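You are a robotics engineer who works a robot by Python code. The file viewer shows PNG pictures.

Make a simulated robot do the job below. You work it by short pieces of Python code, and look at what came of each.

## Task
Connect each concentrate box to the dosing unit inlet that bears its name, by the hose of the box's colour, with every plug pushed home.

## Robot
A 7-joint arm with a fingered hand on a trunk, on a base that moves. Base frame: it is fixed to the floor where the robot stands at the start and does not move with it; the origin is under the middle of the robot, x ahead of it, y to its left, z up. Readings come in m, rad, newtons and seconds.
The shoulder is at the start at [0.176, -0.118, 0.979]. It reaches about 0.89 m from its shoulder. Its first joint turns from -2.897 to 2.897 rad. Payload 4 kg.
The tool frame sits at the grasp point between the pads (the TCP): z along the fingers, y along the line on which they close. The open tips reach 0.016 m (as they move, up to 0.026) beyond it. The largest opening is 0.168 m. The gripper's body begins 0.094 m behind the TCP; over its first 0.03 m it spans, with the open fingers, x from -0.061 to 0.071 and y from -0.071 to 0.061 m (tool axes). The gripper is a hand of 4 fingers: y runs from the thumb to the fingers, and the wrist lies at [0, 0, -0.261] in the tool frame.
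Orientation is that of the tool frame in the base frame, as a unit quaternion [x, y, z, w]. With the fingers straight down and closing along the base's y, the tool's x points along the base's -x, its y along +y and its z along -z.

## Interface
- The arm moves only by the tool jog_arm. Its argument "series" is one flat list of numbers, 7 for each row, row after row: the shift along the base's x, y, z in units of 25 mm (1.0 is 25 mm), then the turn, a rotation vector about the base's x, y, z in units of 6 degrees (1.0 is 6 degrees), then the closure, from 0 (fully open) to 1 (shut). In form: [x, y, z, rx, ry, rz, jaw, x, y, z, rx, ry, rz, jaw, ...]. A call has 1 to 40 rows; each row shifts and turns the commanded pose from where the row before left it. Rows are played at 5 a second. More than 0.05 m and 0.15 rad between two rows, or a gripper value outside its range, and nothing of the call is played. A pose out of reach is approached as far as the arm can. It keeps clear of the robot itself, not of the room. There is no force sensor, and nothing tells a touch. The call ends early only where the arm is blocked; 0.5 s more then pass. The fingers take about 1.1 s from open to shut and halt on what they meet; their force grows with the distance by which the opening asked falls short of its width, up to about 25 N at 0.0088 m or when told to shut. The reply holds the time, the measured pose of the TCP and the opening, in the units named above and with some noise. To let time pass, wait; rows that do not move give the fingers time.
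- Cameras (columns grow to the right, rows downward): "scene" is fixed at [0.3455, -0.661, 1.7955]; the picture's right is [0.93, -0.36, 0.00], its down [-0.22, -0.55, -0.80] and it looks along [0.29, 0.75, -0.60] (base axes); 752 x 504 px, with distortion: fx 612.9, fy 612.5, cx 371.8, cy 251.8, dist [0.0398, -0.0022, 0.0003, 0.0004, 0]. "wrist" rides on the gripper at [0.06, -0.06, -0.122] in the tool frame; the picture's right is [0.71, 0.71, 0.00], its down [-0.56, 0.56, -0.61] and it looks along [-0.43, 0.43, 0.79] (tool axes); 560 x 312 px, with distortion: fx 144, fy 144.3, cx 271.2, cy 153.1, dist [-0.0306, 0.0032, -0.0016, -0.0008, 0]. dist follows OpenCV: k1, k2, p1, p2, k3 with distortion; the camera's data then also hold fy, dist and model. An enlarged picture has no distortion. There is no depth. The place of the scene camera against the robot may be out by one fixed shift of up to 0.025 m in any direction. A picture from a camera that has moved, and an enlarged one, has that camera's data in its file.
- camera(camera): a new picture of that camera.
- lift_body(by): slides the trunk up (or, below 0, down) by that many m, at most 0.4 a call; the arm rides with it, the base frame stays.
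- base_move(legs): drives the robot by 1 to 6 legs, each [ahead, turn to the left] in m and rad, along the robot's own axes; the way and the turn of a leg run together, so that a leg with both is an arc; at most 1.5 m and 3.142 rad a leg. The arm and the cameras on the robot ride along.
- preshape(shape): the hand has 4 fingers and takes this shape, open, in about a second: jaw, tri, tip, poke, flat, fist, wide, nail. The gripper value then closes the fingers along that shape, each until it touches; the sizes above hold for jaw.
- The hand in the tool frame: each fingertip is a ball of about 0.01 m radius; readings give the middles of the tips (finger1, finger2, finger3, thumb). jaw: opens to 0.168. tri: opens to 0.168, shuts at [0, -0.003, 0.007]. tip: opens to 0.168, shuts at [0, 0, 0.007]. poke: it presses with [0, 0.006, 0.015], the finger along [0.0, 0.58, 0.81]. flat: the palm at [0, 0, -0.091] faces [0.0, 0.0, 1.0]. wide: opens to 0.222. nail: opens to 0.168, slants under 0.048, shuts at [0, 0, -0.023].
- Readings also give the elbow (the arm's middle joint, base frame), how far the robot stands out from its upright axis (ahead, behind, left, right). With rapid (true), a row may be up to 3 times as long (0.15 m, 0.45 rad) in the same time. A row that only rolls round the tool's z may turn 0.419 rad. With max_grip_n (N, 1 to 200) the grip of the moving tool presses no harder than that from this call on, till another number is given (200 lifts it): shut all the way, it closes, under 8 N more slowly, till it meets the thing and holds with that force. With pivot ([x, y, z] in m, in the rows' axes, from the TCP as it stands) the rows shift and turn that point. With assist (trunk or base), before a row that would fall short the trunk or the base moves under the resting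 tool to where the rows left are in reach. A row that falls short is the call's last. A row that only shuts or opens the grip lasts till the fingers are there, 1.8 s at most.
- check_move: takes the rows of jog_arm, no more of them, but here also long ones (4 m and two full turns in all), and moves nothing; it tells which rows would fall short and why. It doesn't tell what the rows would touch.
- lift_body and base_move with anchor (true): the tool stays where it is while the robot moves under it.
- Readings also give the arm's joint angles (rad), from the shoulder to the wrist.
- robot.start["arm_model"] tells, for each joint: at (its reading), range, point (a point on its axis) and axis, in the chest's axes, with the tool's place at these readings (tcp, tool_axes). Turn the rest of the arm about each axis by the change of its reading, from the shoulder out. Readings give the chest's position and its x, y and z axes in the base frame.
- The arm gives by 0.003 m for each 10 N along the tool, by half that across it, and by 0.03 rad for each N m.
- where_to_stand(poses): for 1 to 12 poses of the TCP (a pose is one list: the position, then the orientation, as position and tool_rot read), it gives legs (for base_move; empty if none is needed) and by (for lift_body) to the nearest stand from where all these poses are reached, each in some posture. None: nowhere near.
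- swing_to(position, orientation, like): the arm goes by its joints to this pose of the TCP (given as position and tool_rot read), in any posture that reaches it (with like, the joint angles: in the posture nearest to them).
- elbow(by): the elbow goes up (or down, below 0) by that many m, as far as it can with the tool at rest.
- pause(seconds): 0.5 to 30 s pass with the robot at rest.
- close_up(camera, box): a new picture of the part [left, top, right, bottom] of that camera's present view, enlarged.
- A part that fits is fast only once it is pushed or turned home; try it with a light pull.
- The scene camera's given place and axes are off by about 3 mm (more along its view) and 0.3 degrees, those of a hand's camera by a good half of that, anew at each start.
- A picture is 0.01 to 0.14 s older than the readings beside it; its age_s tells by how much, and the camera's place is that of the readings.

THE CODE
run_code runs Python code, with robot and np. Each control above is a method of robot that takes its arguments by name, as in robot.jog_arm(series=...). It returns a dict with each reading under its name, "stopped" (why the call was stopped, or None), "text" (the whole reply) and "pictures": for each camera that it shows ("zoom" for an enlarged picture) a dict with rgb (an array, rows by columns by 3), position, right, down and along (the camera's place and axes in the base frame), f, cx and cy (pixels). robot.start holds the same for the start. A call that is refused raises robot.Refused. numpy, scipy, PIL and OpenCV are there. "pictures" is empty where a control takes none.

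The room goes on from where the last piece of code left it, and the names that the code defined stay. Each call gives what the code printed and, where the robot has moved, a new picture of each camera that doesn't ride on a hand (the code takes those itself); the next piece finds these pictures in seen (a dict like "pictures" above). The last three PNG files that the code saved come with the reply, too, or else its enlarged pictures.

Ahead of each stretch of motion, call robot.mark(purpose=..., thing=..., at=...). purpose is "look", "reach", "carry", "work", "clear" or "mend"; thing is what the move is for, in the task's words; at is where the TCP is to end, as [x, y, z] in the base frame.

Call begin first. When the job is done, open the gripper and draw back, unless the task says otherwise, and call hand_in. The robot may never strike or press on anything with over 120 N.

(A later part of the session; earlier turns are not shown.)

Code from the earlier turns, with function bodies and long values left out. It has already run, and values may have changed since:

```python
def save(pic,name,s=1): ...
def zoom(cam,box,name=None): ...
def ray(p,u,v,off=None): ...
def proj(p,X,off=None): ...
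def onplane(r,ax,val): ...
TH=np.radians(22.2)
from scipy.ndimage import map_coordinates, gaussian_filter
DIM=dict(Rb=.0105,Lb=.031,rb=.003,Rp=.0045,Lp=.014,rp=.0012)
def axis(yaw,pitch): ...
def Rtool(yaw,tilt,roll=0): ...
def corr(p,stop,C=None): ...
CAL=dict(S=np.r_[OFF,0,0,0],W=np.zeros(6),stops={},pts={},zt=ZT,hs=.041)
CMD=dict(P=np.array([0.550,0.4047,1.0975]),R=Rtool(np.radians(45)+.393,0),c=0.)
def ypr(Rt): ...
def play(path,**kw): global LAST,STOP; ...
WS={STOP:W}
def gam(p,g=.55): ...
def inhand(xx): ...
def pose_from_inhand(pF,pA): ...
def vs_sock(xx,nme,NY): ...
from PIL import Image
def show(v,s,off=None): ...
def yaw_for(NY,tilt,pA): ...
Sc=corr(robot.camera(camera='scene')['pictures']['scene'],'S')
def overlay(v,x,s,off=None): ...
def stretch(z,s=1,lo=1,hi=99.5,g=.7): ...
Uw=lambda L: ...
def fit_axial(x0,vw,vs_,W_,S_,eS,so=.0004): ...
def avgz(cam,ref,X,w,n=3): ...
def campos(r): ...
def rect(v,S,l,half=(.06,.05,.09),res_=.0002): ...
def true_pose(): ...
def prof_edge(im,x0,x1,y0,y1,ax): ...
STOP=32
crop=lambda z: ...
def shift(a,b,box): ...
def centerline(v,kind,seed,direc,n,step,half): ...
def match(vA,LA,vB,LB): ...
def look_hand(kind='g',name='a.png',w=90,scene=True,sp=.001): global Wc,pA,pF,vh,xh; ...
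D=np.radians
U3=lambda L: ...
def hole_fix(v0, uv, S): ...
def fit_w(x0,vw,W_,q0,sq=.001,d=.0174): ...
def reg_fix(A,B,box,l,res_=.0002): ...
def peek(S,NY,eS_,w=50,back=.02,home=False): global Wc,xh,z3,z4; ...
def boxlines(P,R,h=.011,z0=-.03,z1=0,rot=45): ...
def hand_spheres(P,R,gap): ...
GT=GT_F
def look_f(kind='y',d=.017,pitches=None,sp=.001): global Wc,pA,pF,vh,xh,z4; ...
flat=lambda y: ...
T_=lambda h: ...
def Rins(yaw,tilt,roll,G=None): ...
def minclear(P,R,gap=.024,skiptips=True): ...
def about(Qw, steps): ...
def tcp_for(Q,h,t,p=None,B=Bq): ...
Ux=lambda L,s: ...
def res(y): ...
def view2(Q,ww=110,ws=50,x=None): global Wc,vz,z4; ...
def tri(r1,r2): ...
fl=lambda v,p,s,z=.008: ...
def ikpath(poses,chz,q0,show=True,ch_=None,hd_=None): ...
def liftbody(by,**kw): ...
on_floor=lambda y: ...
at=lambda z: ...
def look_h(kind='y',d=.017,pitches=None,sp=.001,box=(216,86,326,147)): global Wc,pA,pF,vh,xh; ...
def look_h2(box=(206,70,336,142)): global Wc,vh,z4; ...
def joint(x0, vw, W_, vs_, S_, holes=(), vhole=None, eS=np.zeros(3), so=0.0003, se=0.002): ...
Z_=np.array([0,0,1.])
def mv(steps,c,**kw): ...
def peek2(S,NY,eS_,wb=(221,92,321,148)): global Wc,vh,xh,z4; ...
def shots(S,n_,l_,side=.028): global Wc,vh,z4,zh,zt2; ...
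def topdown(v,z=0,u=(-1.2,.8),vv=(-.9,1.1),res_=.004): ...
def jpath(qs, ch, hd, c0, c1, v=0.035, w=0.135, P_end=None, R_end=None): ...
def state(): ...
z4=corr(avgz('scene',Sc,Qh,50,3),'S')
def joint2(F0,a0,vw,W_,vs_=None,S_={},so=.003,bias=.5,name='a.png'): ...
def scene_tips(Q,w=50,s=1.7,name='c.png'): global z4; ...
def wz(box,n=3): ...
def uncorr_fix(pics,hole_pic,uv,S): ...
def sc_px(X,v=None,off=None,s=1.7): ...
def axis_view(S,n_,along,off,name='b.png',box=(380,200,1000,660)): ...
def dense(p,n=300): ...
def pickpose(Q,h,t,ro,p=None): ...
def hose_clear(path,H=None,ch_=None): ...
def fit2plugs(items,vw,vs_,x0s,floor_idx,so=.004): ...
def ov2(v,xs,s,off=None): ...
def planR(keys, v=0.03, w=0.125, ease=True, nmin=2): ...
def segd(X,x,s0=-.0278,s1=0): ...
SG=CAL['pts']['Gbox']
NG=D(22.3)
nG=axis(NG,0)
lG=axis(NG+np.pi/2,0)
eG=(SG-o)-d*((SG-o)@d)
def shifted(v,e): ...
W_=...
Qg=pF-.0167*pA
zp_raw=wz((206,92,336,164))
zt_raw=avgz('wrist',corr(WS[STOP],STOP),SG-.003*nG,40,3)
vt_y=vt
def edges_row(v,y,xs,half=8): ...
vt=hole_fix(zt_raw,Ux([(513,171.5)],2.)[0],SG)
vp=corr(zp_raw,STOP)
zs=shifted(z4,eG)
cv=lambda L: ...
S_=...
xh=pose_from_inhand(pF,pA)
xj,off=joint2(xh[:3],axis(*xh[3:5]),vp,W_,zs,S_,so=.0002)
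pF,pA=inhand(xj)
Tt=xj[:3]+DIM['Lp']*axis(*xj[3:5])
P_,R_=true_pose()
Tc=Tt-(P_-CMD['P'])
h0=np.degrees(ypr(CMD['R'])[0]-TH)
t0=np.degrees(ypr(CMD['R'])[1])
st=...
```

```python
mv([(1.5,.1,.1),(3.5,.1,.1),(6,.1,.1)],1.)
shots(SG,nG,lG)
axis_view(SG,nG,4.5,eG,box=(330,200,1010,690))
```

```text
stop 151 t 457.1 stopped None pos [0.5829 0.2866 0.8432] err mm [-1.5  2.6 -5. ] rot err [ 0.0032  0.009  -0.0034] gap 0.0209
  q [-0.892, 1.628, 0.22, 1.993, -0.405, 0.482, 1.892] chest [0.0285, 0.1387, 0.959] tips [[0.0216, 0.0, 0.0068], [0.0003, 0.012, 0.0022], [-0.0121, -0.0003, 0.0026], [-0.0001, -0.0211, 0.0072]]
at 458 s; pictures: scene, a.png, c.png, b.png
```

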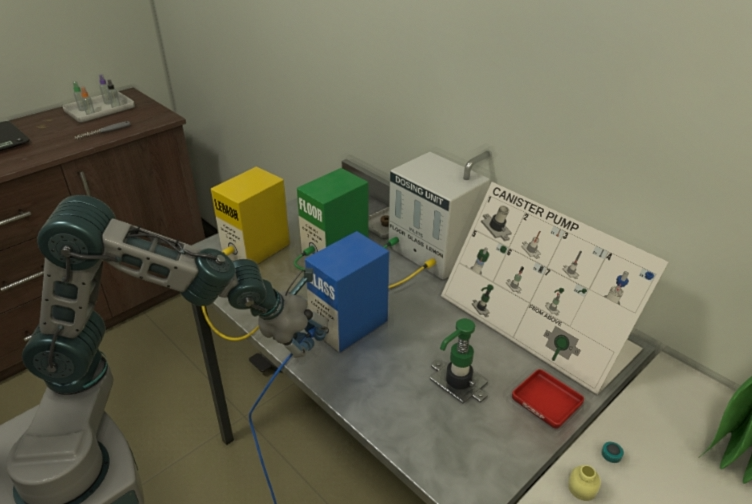

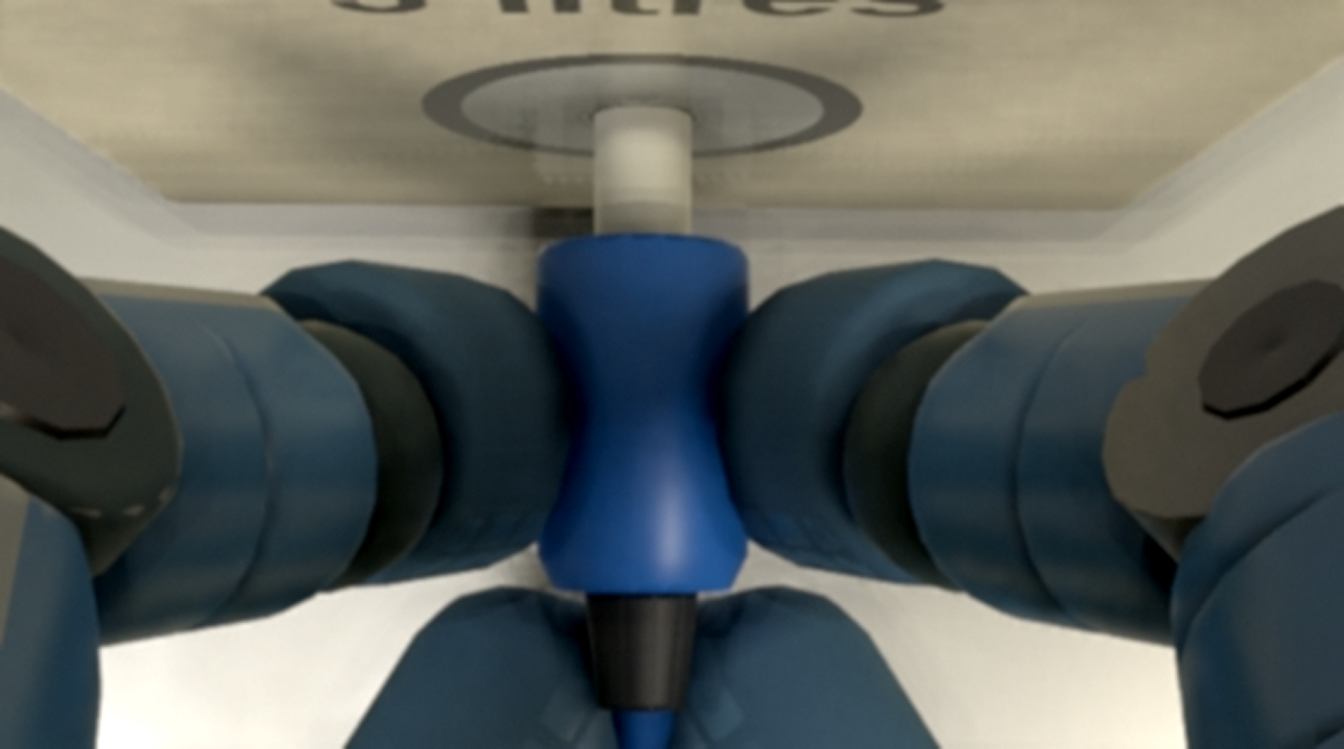

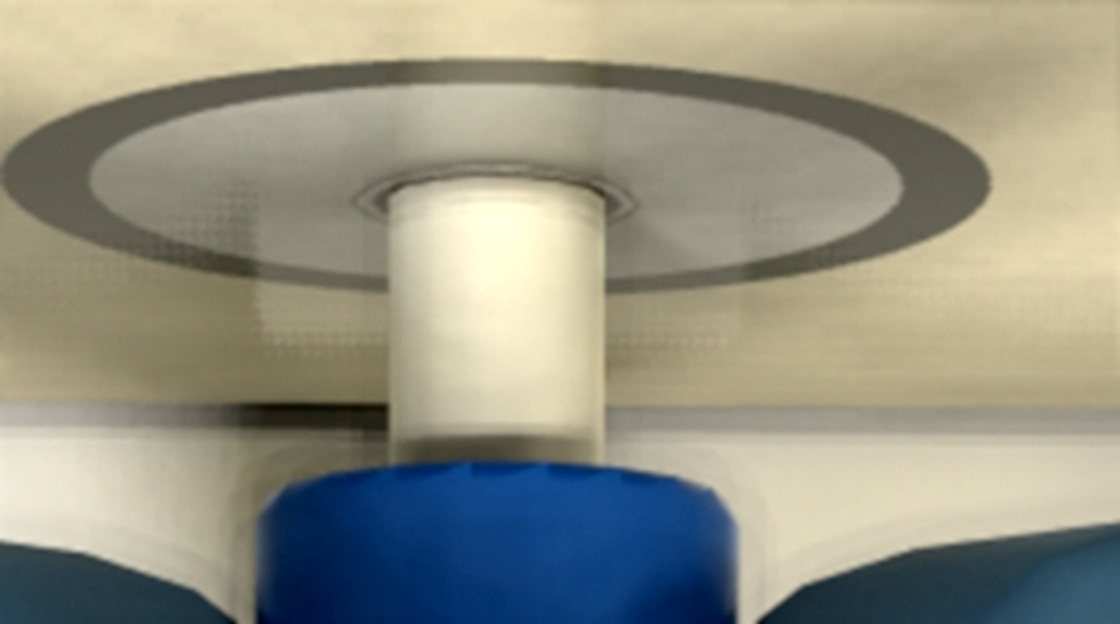

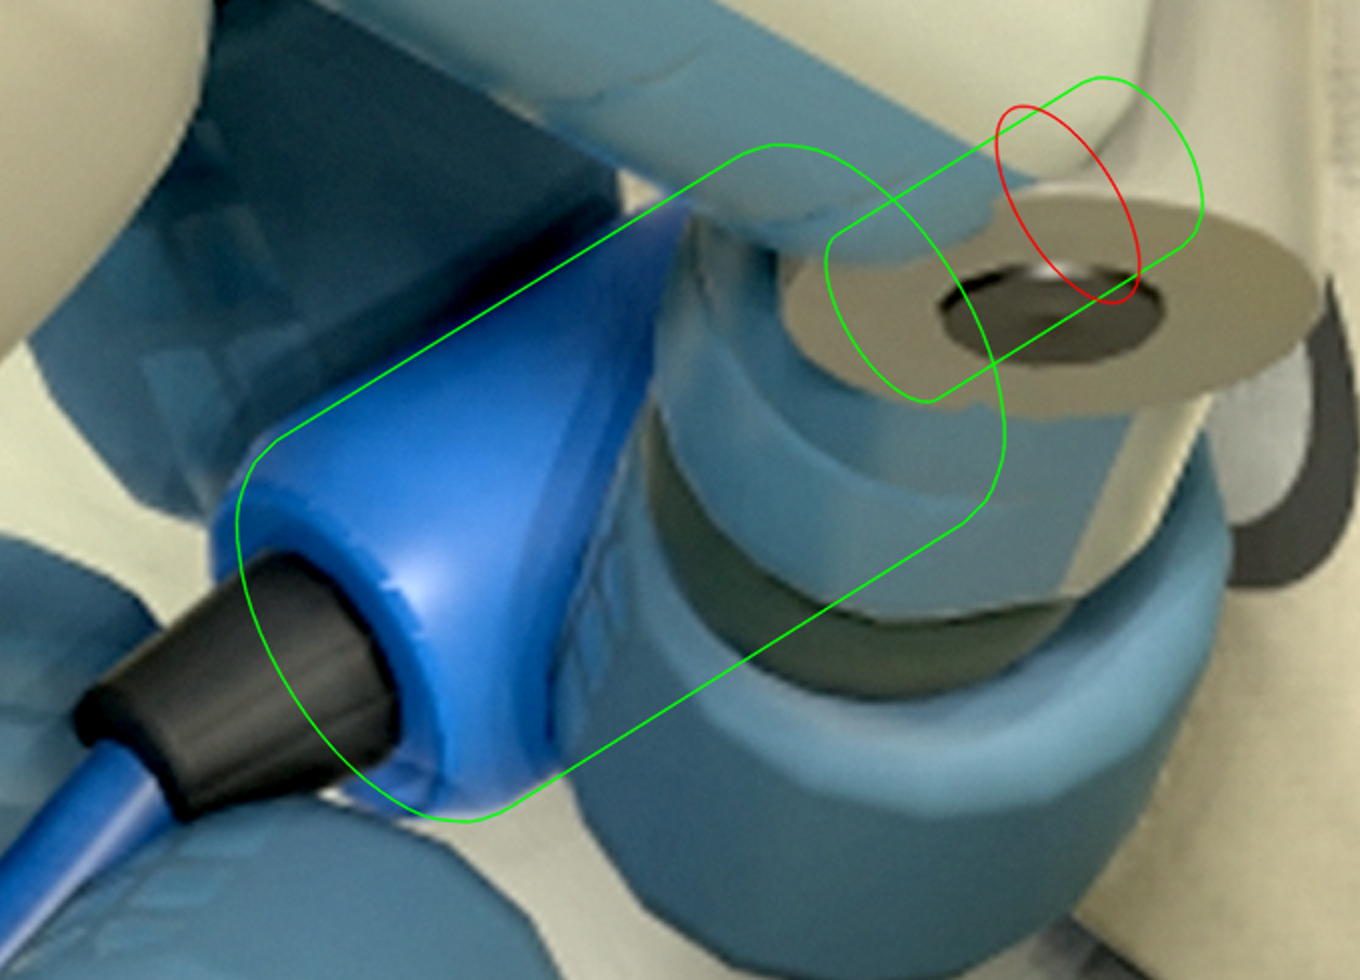

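```python
z4a=z4
Qc=CMD['P']+CMD['R']@GT@(pF-.0167*pA)
h0=np.degrees(ypr(CMD['R'])[0]-TH); t0=np.degrees(ypr(CMD['R'])[1]); print(h0,t0)
st=[(a*1e-3*nG+l*1e-3*lG+z*1e-3*Z_,h0,t0+dt,1.) for a,l,z,dt in [(2.5,0,0,.3),(5,0,0,1.2),(7.5,0,0,2.2),(10.5,0,-.2,3),(13.5,0,-.4,3.3),(16,0,-.5,3.3),(18,0,-.6,3.3)]]
play(about(Qc,st))
shots(SG,nG,lG)
axis_view(SG,nG,14,eG,box=(400,150,1080,640))
print('box shift during push',shift(z4a,z4,(600,20,700,100)))
```

```text
0.4774792999444183 31.20248532616663
stop 152 t 459.2 stopped None pos [0.5958 0.2911 0.8431] err mm [-5.4  0.2 -3.5] rot err [ 0.0009  0.0135 -0.0021] gap 0.0207
  q [-0.885, 1.618, 0.248, 1.991, -0.422, 0.412, 1.892] chest [0.0274, 0.138, 0.9592] tips [[0.0199, -0.0006, 0.0074], [0.0003, 0.012, 0.0022], [-0.0121, -0.0003, 0.0026], [-0.0006, -0.0208, 0.0067]]
box shift during push (array([-12.,  12.]), 0.121)
at 465 s; pictures: scene, a.png, c.png, b.png
```

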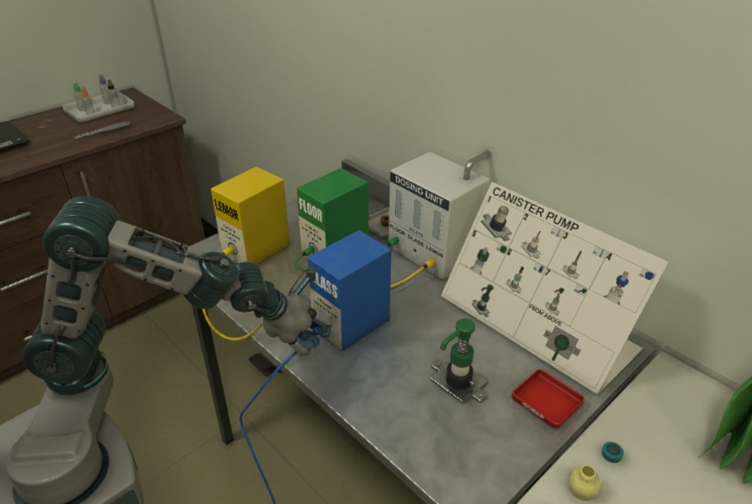

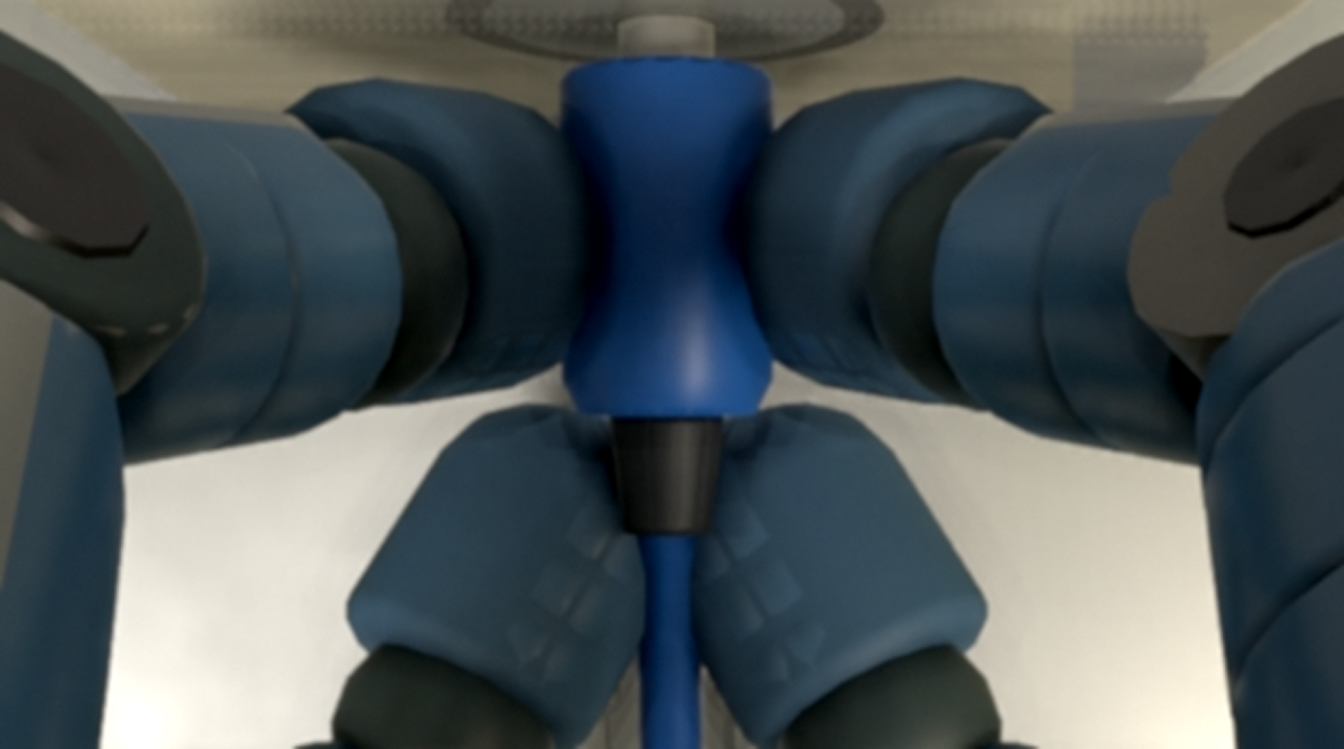

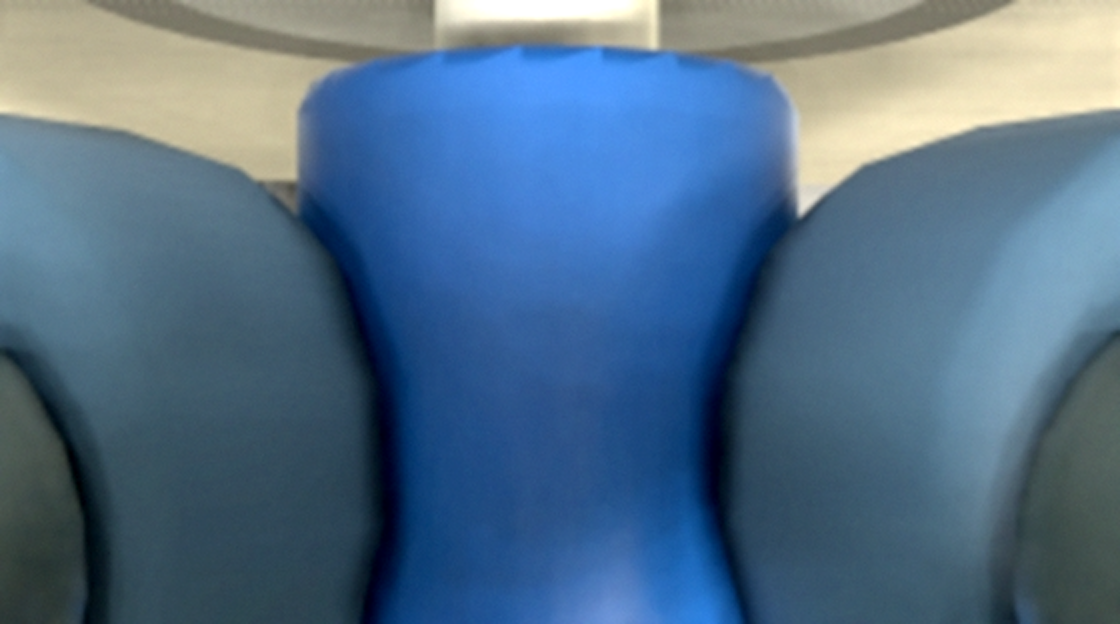

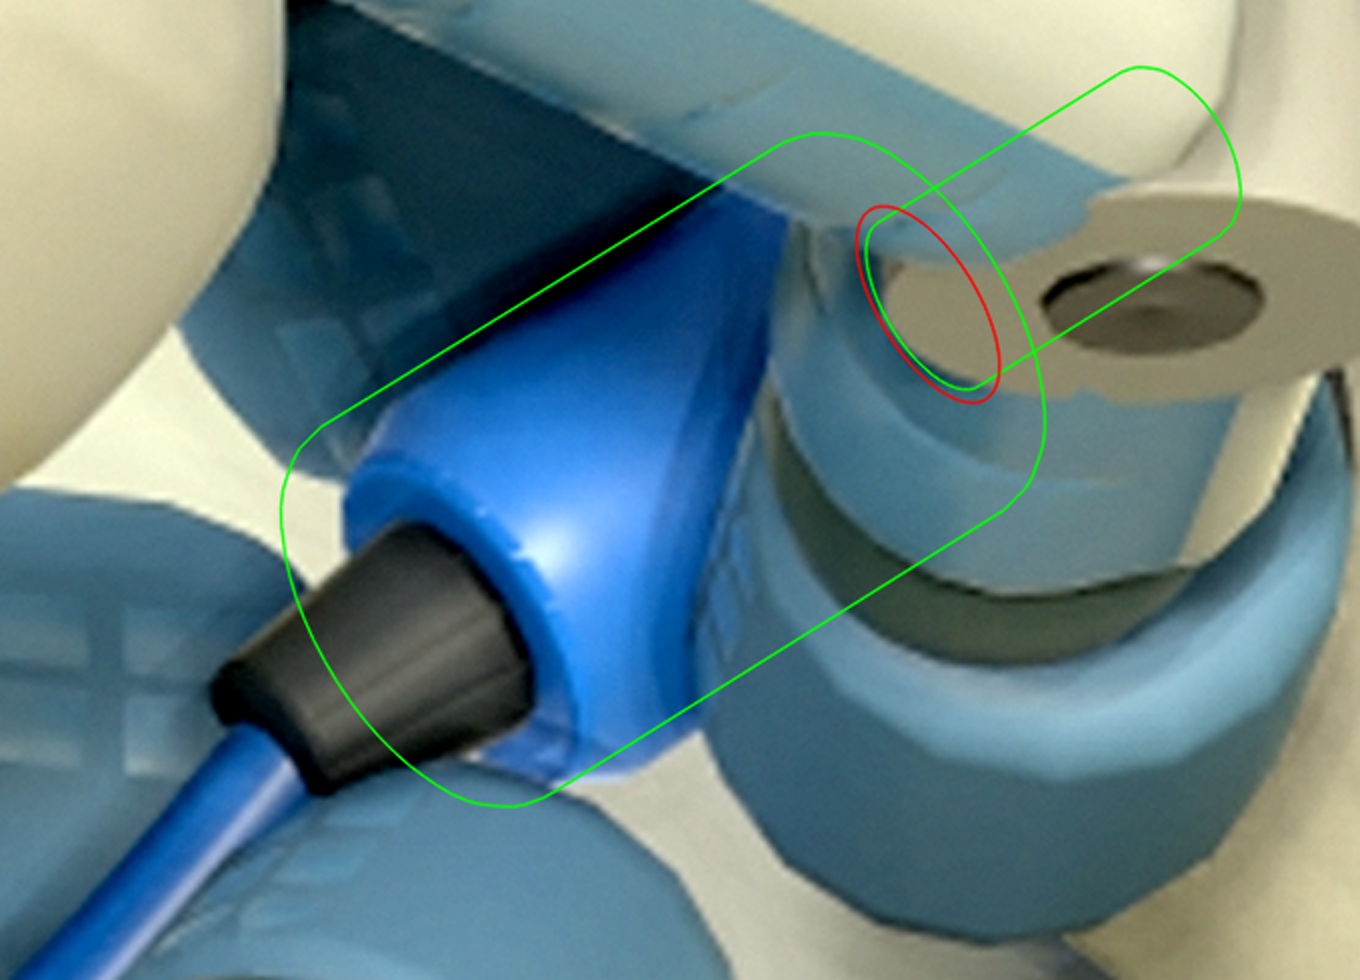

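```python
zt_raw=wz((246,88,296,116)); Image.fromarray(stretch(zt_raw,2,g=.9)).save('a.png')
zbx=zoom('scene',[250,240,370,360]); save(gam(zbx,.7),'c.png',2)
zp_raw=wz((206,92,336,164)); Image.fromarray(stretch(zp_raw,2,g=.8)).save('b.png')
zc2=corr(zbx,'S')
for nm,X in (('cBR',CAL['pts']['cBR']),('lG',CAL['pts']['lG'])): print(nm,(proj(zc2,X)+.5)*2-.5)
```

```text
cBR [1000.4563  940.3695]
lG [982.9675 597.4827]
at 465 s; pictures: a.png, c.png, b.png
```

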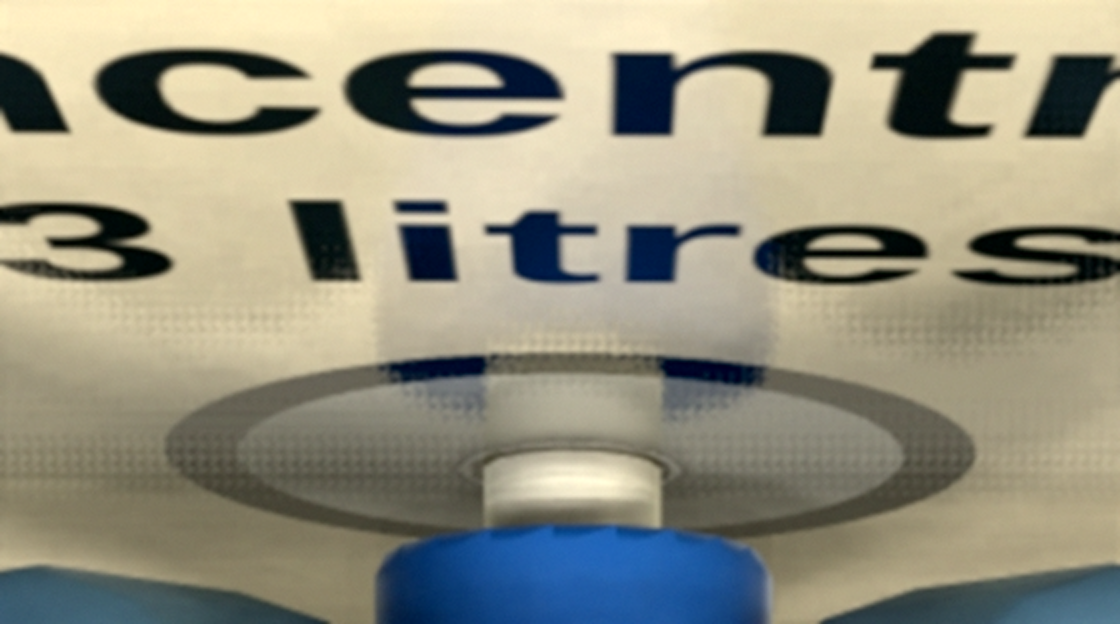

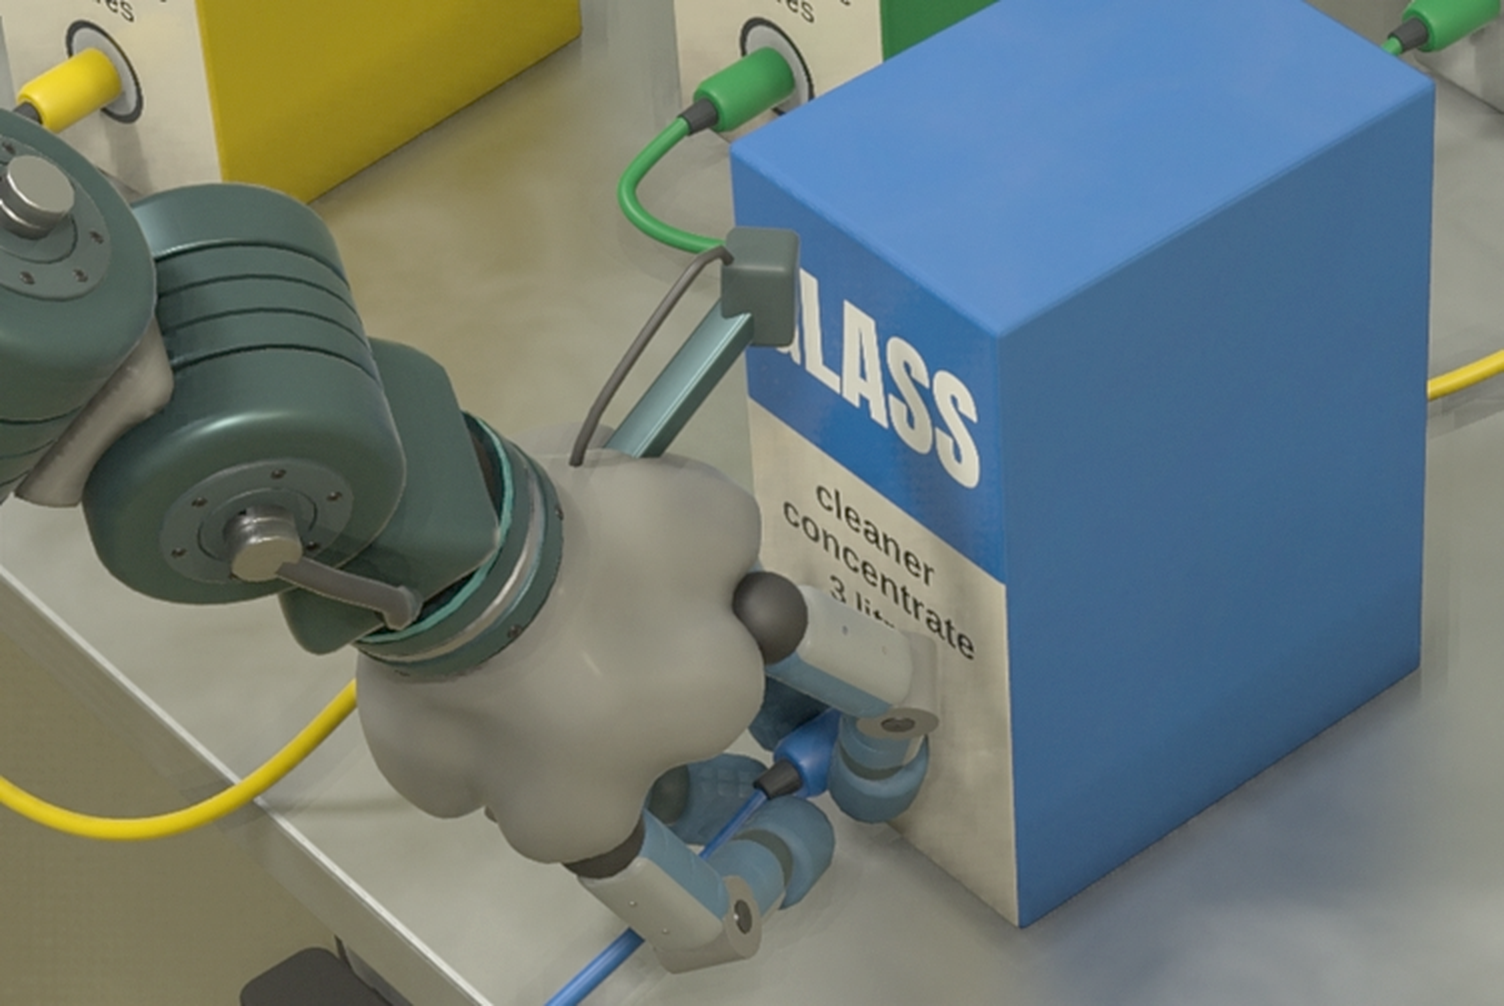

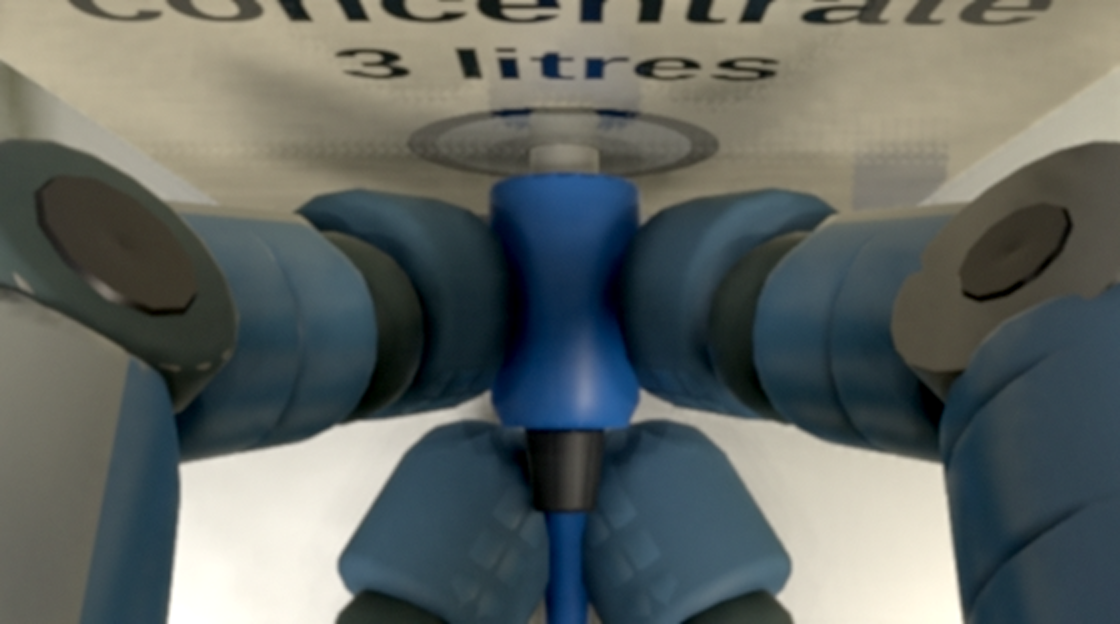

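```python
d1=onplane(ray(zc2,*Ux([(1020,927)],2.)[0]),2,CAL['pts']['cBR'][2])-CAL['pts']['cBR']; d2=onplane(ray(zc2,*Ux([(1004,585)],2.)[0]),2,CAL['pts']['lG'][2])-CAL['pts']['lG']
print('box moved',d1@nG*1e3,d1@lG*1e3,d2@nG*1e3,d2@lG*1e3)
SG0=SG.copy(); SG=SG0+.0062*nG
robot.mark(purpose='mend',thing='blue plug not yet home in the GLASS box: level it and press again',at=[float(v) for v in CMD['P']+.007*nG])
Qc=CMD['P']+CMD['R']@GT@(pF-.0167*pA)
h0=np.degrees(ypr(CMD['R'])[0]-TH); t0=np.degrees(ypr(CMD['R'])[1])
st=[(a*1e-3*nG+l*1e-3*lG+z*1e-3*Z_,h0,t0+dt,1.) for a,l,z,dt in [(-3,0,.3,-.8),(-6,0,.6,-1.8),(-9,0,.7,-2.3)]]
play(about(Qc,st))
shots(SG,nG,lG)
axis_view(SG,nG,7,eG,box=(330,200,1010,690))
```

```text
box moved 6.924883375421368 0.10472471088447352 6.836187534078897 -0.11897532926090937
stop 153 t 465.9 stopped None pos [0.5945 0.2913 0.8439] err mm [ 1.7  3.9 -4.1] rot err [ 0.0027  0.0027 -0.0034] gap 0.0202
  q [-0.881, 1.602, 0.239, 1.977, -0.405, 0.452, 1.901] chest [0.028, 0.1381, 0.9589] tips [[0.0202, 0.0005, 0.0059], [0.0003, 0.012, 0.0022], [-0.0121, -0.0003, 0.0026], [0.0002, -0.0207, 0.0064]]
at 468 s; pictures: scene, a.png, c.png, b.png
```

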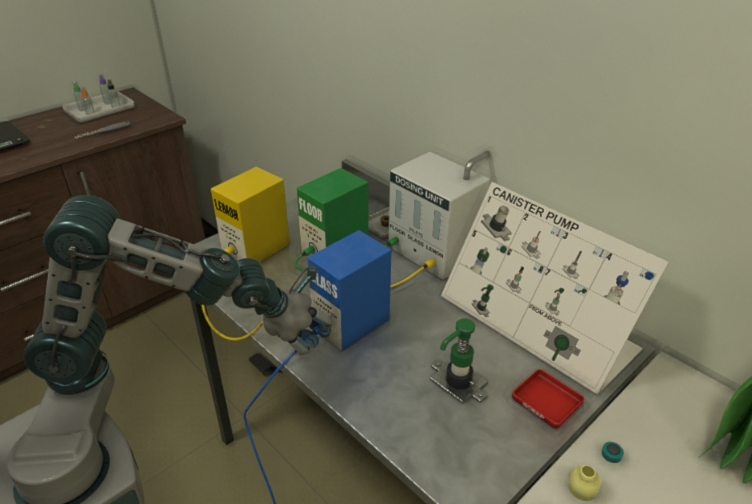

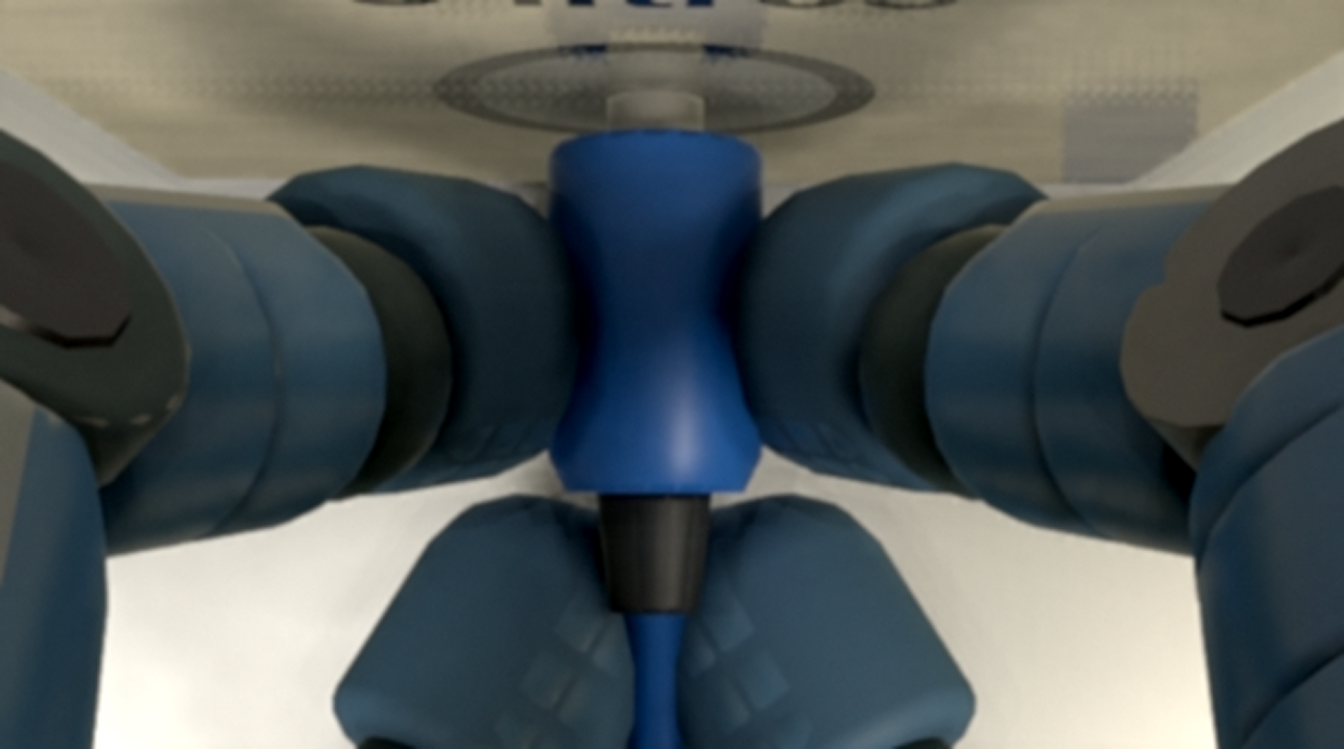

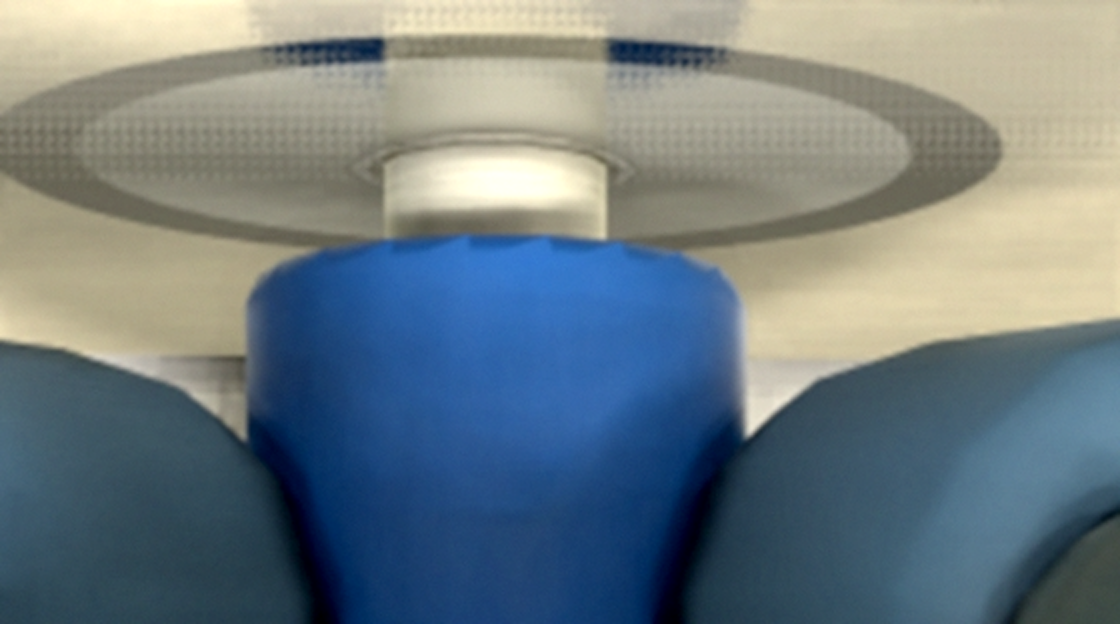

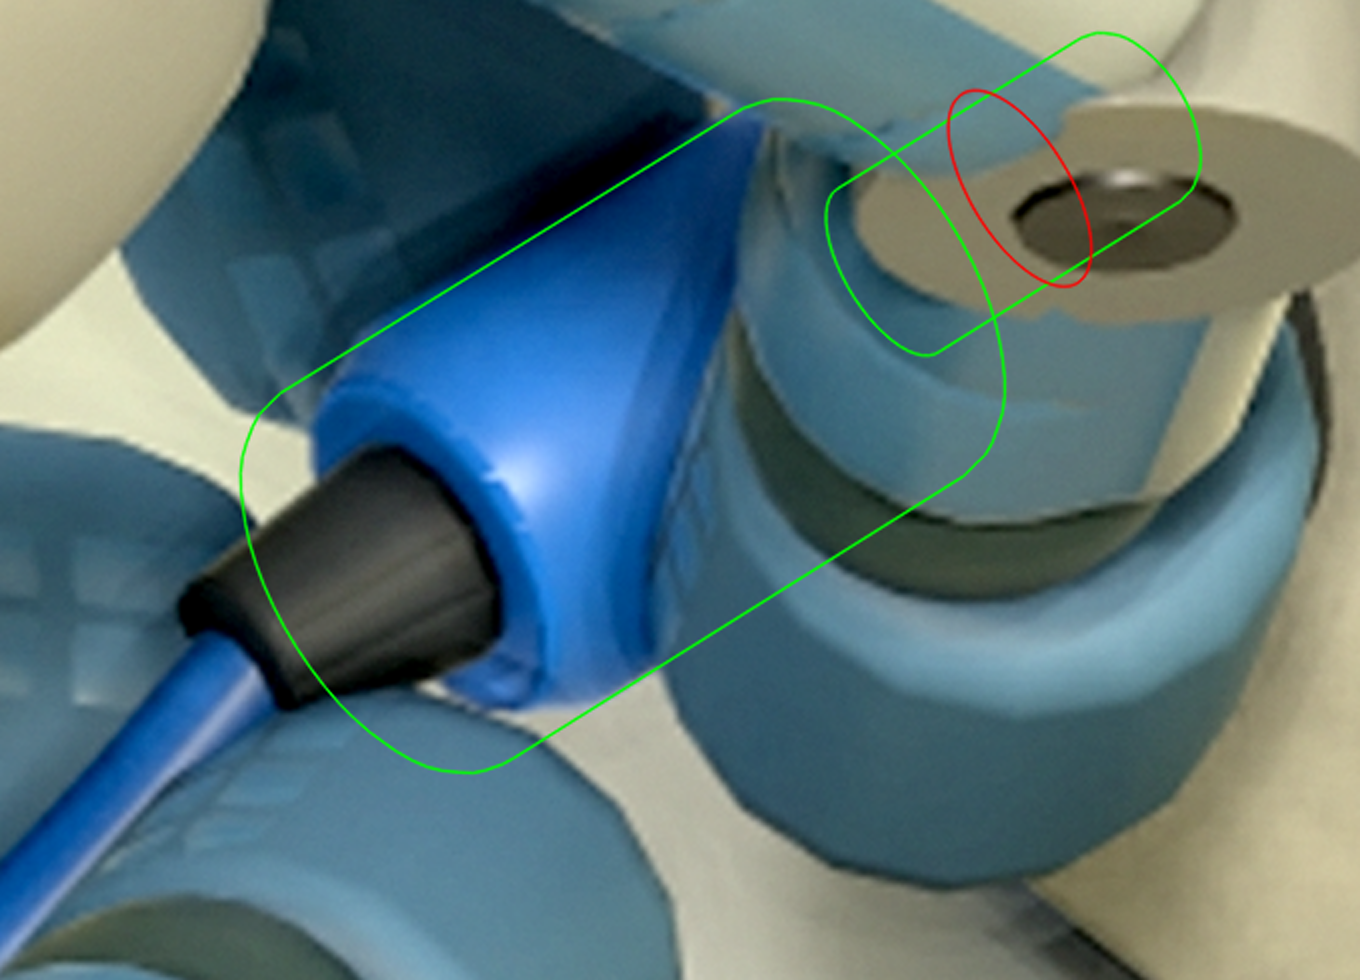

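```python
SG=SG0+.0069*nG
zbx0=zoom('scene',[250,240,370,360])
mv([(15,0,-.3),(15,0,-.3)],1.)
zt_raw=wz((246,88,296,116)); Image.fromarray(stretch(zt_raw,2,g=.9)).save('a.png')
zbx=zoom('scene',[250,240,370,360]); save(gam(zbx,.7),'c.png',2)
print('box shift px',shift(zbx0,zbx,(470,140,560,330)))
z4=corr(avgz('scene',Sc,SG-.022*nG,36,2),'S'); axis_view(SG,nG,14,eG,box=(400,150,1080,640))
```

```text
stop 154 t 468.8 stopped None pos [0.6036 0.2944 0.844 ] err mm [-3.   1.3 -3.7] rot err [ 0.0026  0.0082 -0.0085] gap 0.0209
  q [-0.869, 1.564, 0.262, 1.946, -0.389, 0.461, 1.925] chest [0.0282, 0.1384, 0.9593] tips [[0.0202, 0.0005, 0.0059], [-0.0003, 0.0111, 0.0035], [-0.0121, -0.0003, 0.0026], [0.0003, -0.0206, 0.0077]]
box shift px (array([12.  , -8.25]), 0.986)
at 472 s; pictures: scene, a.png, c.png, b.png
```

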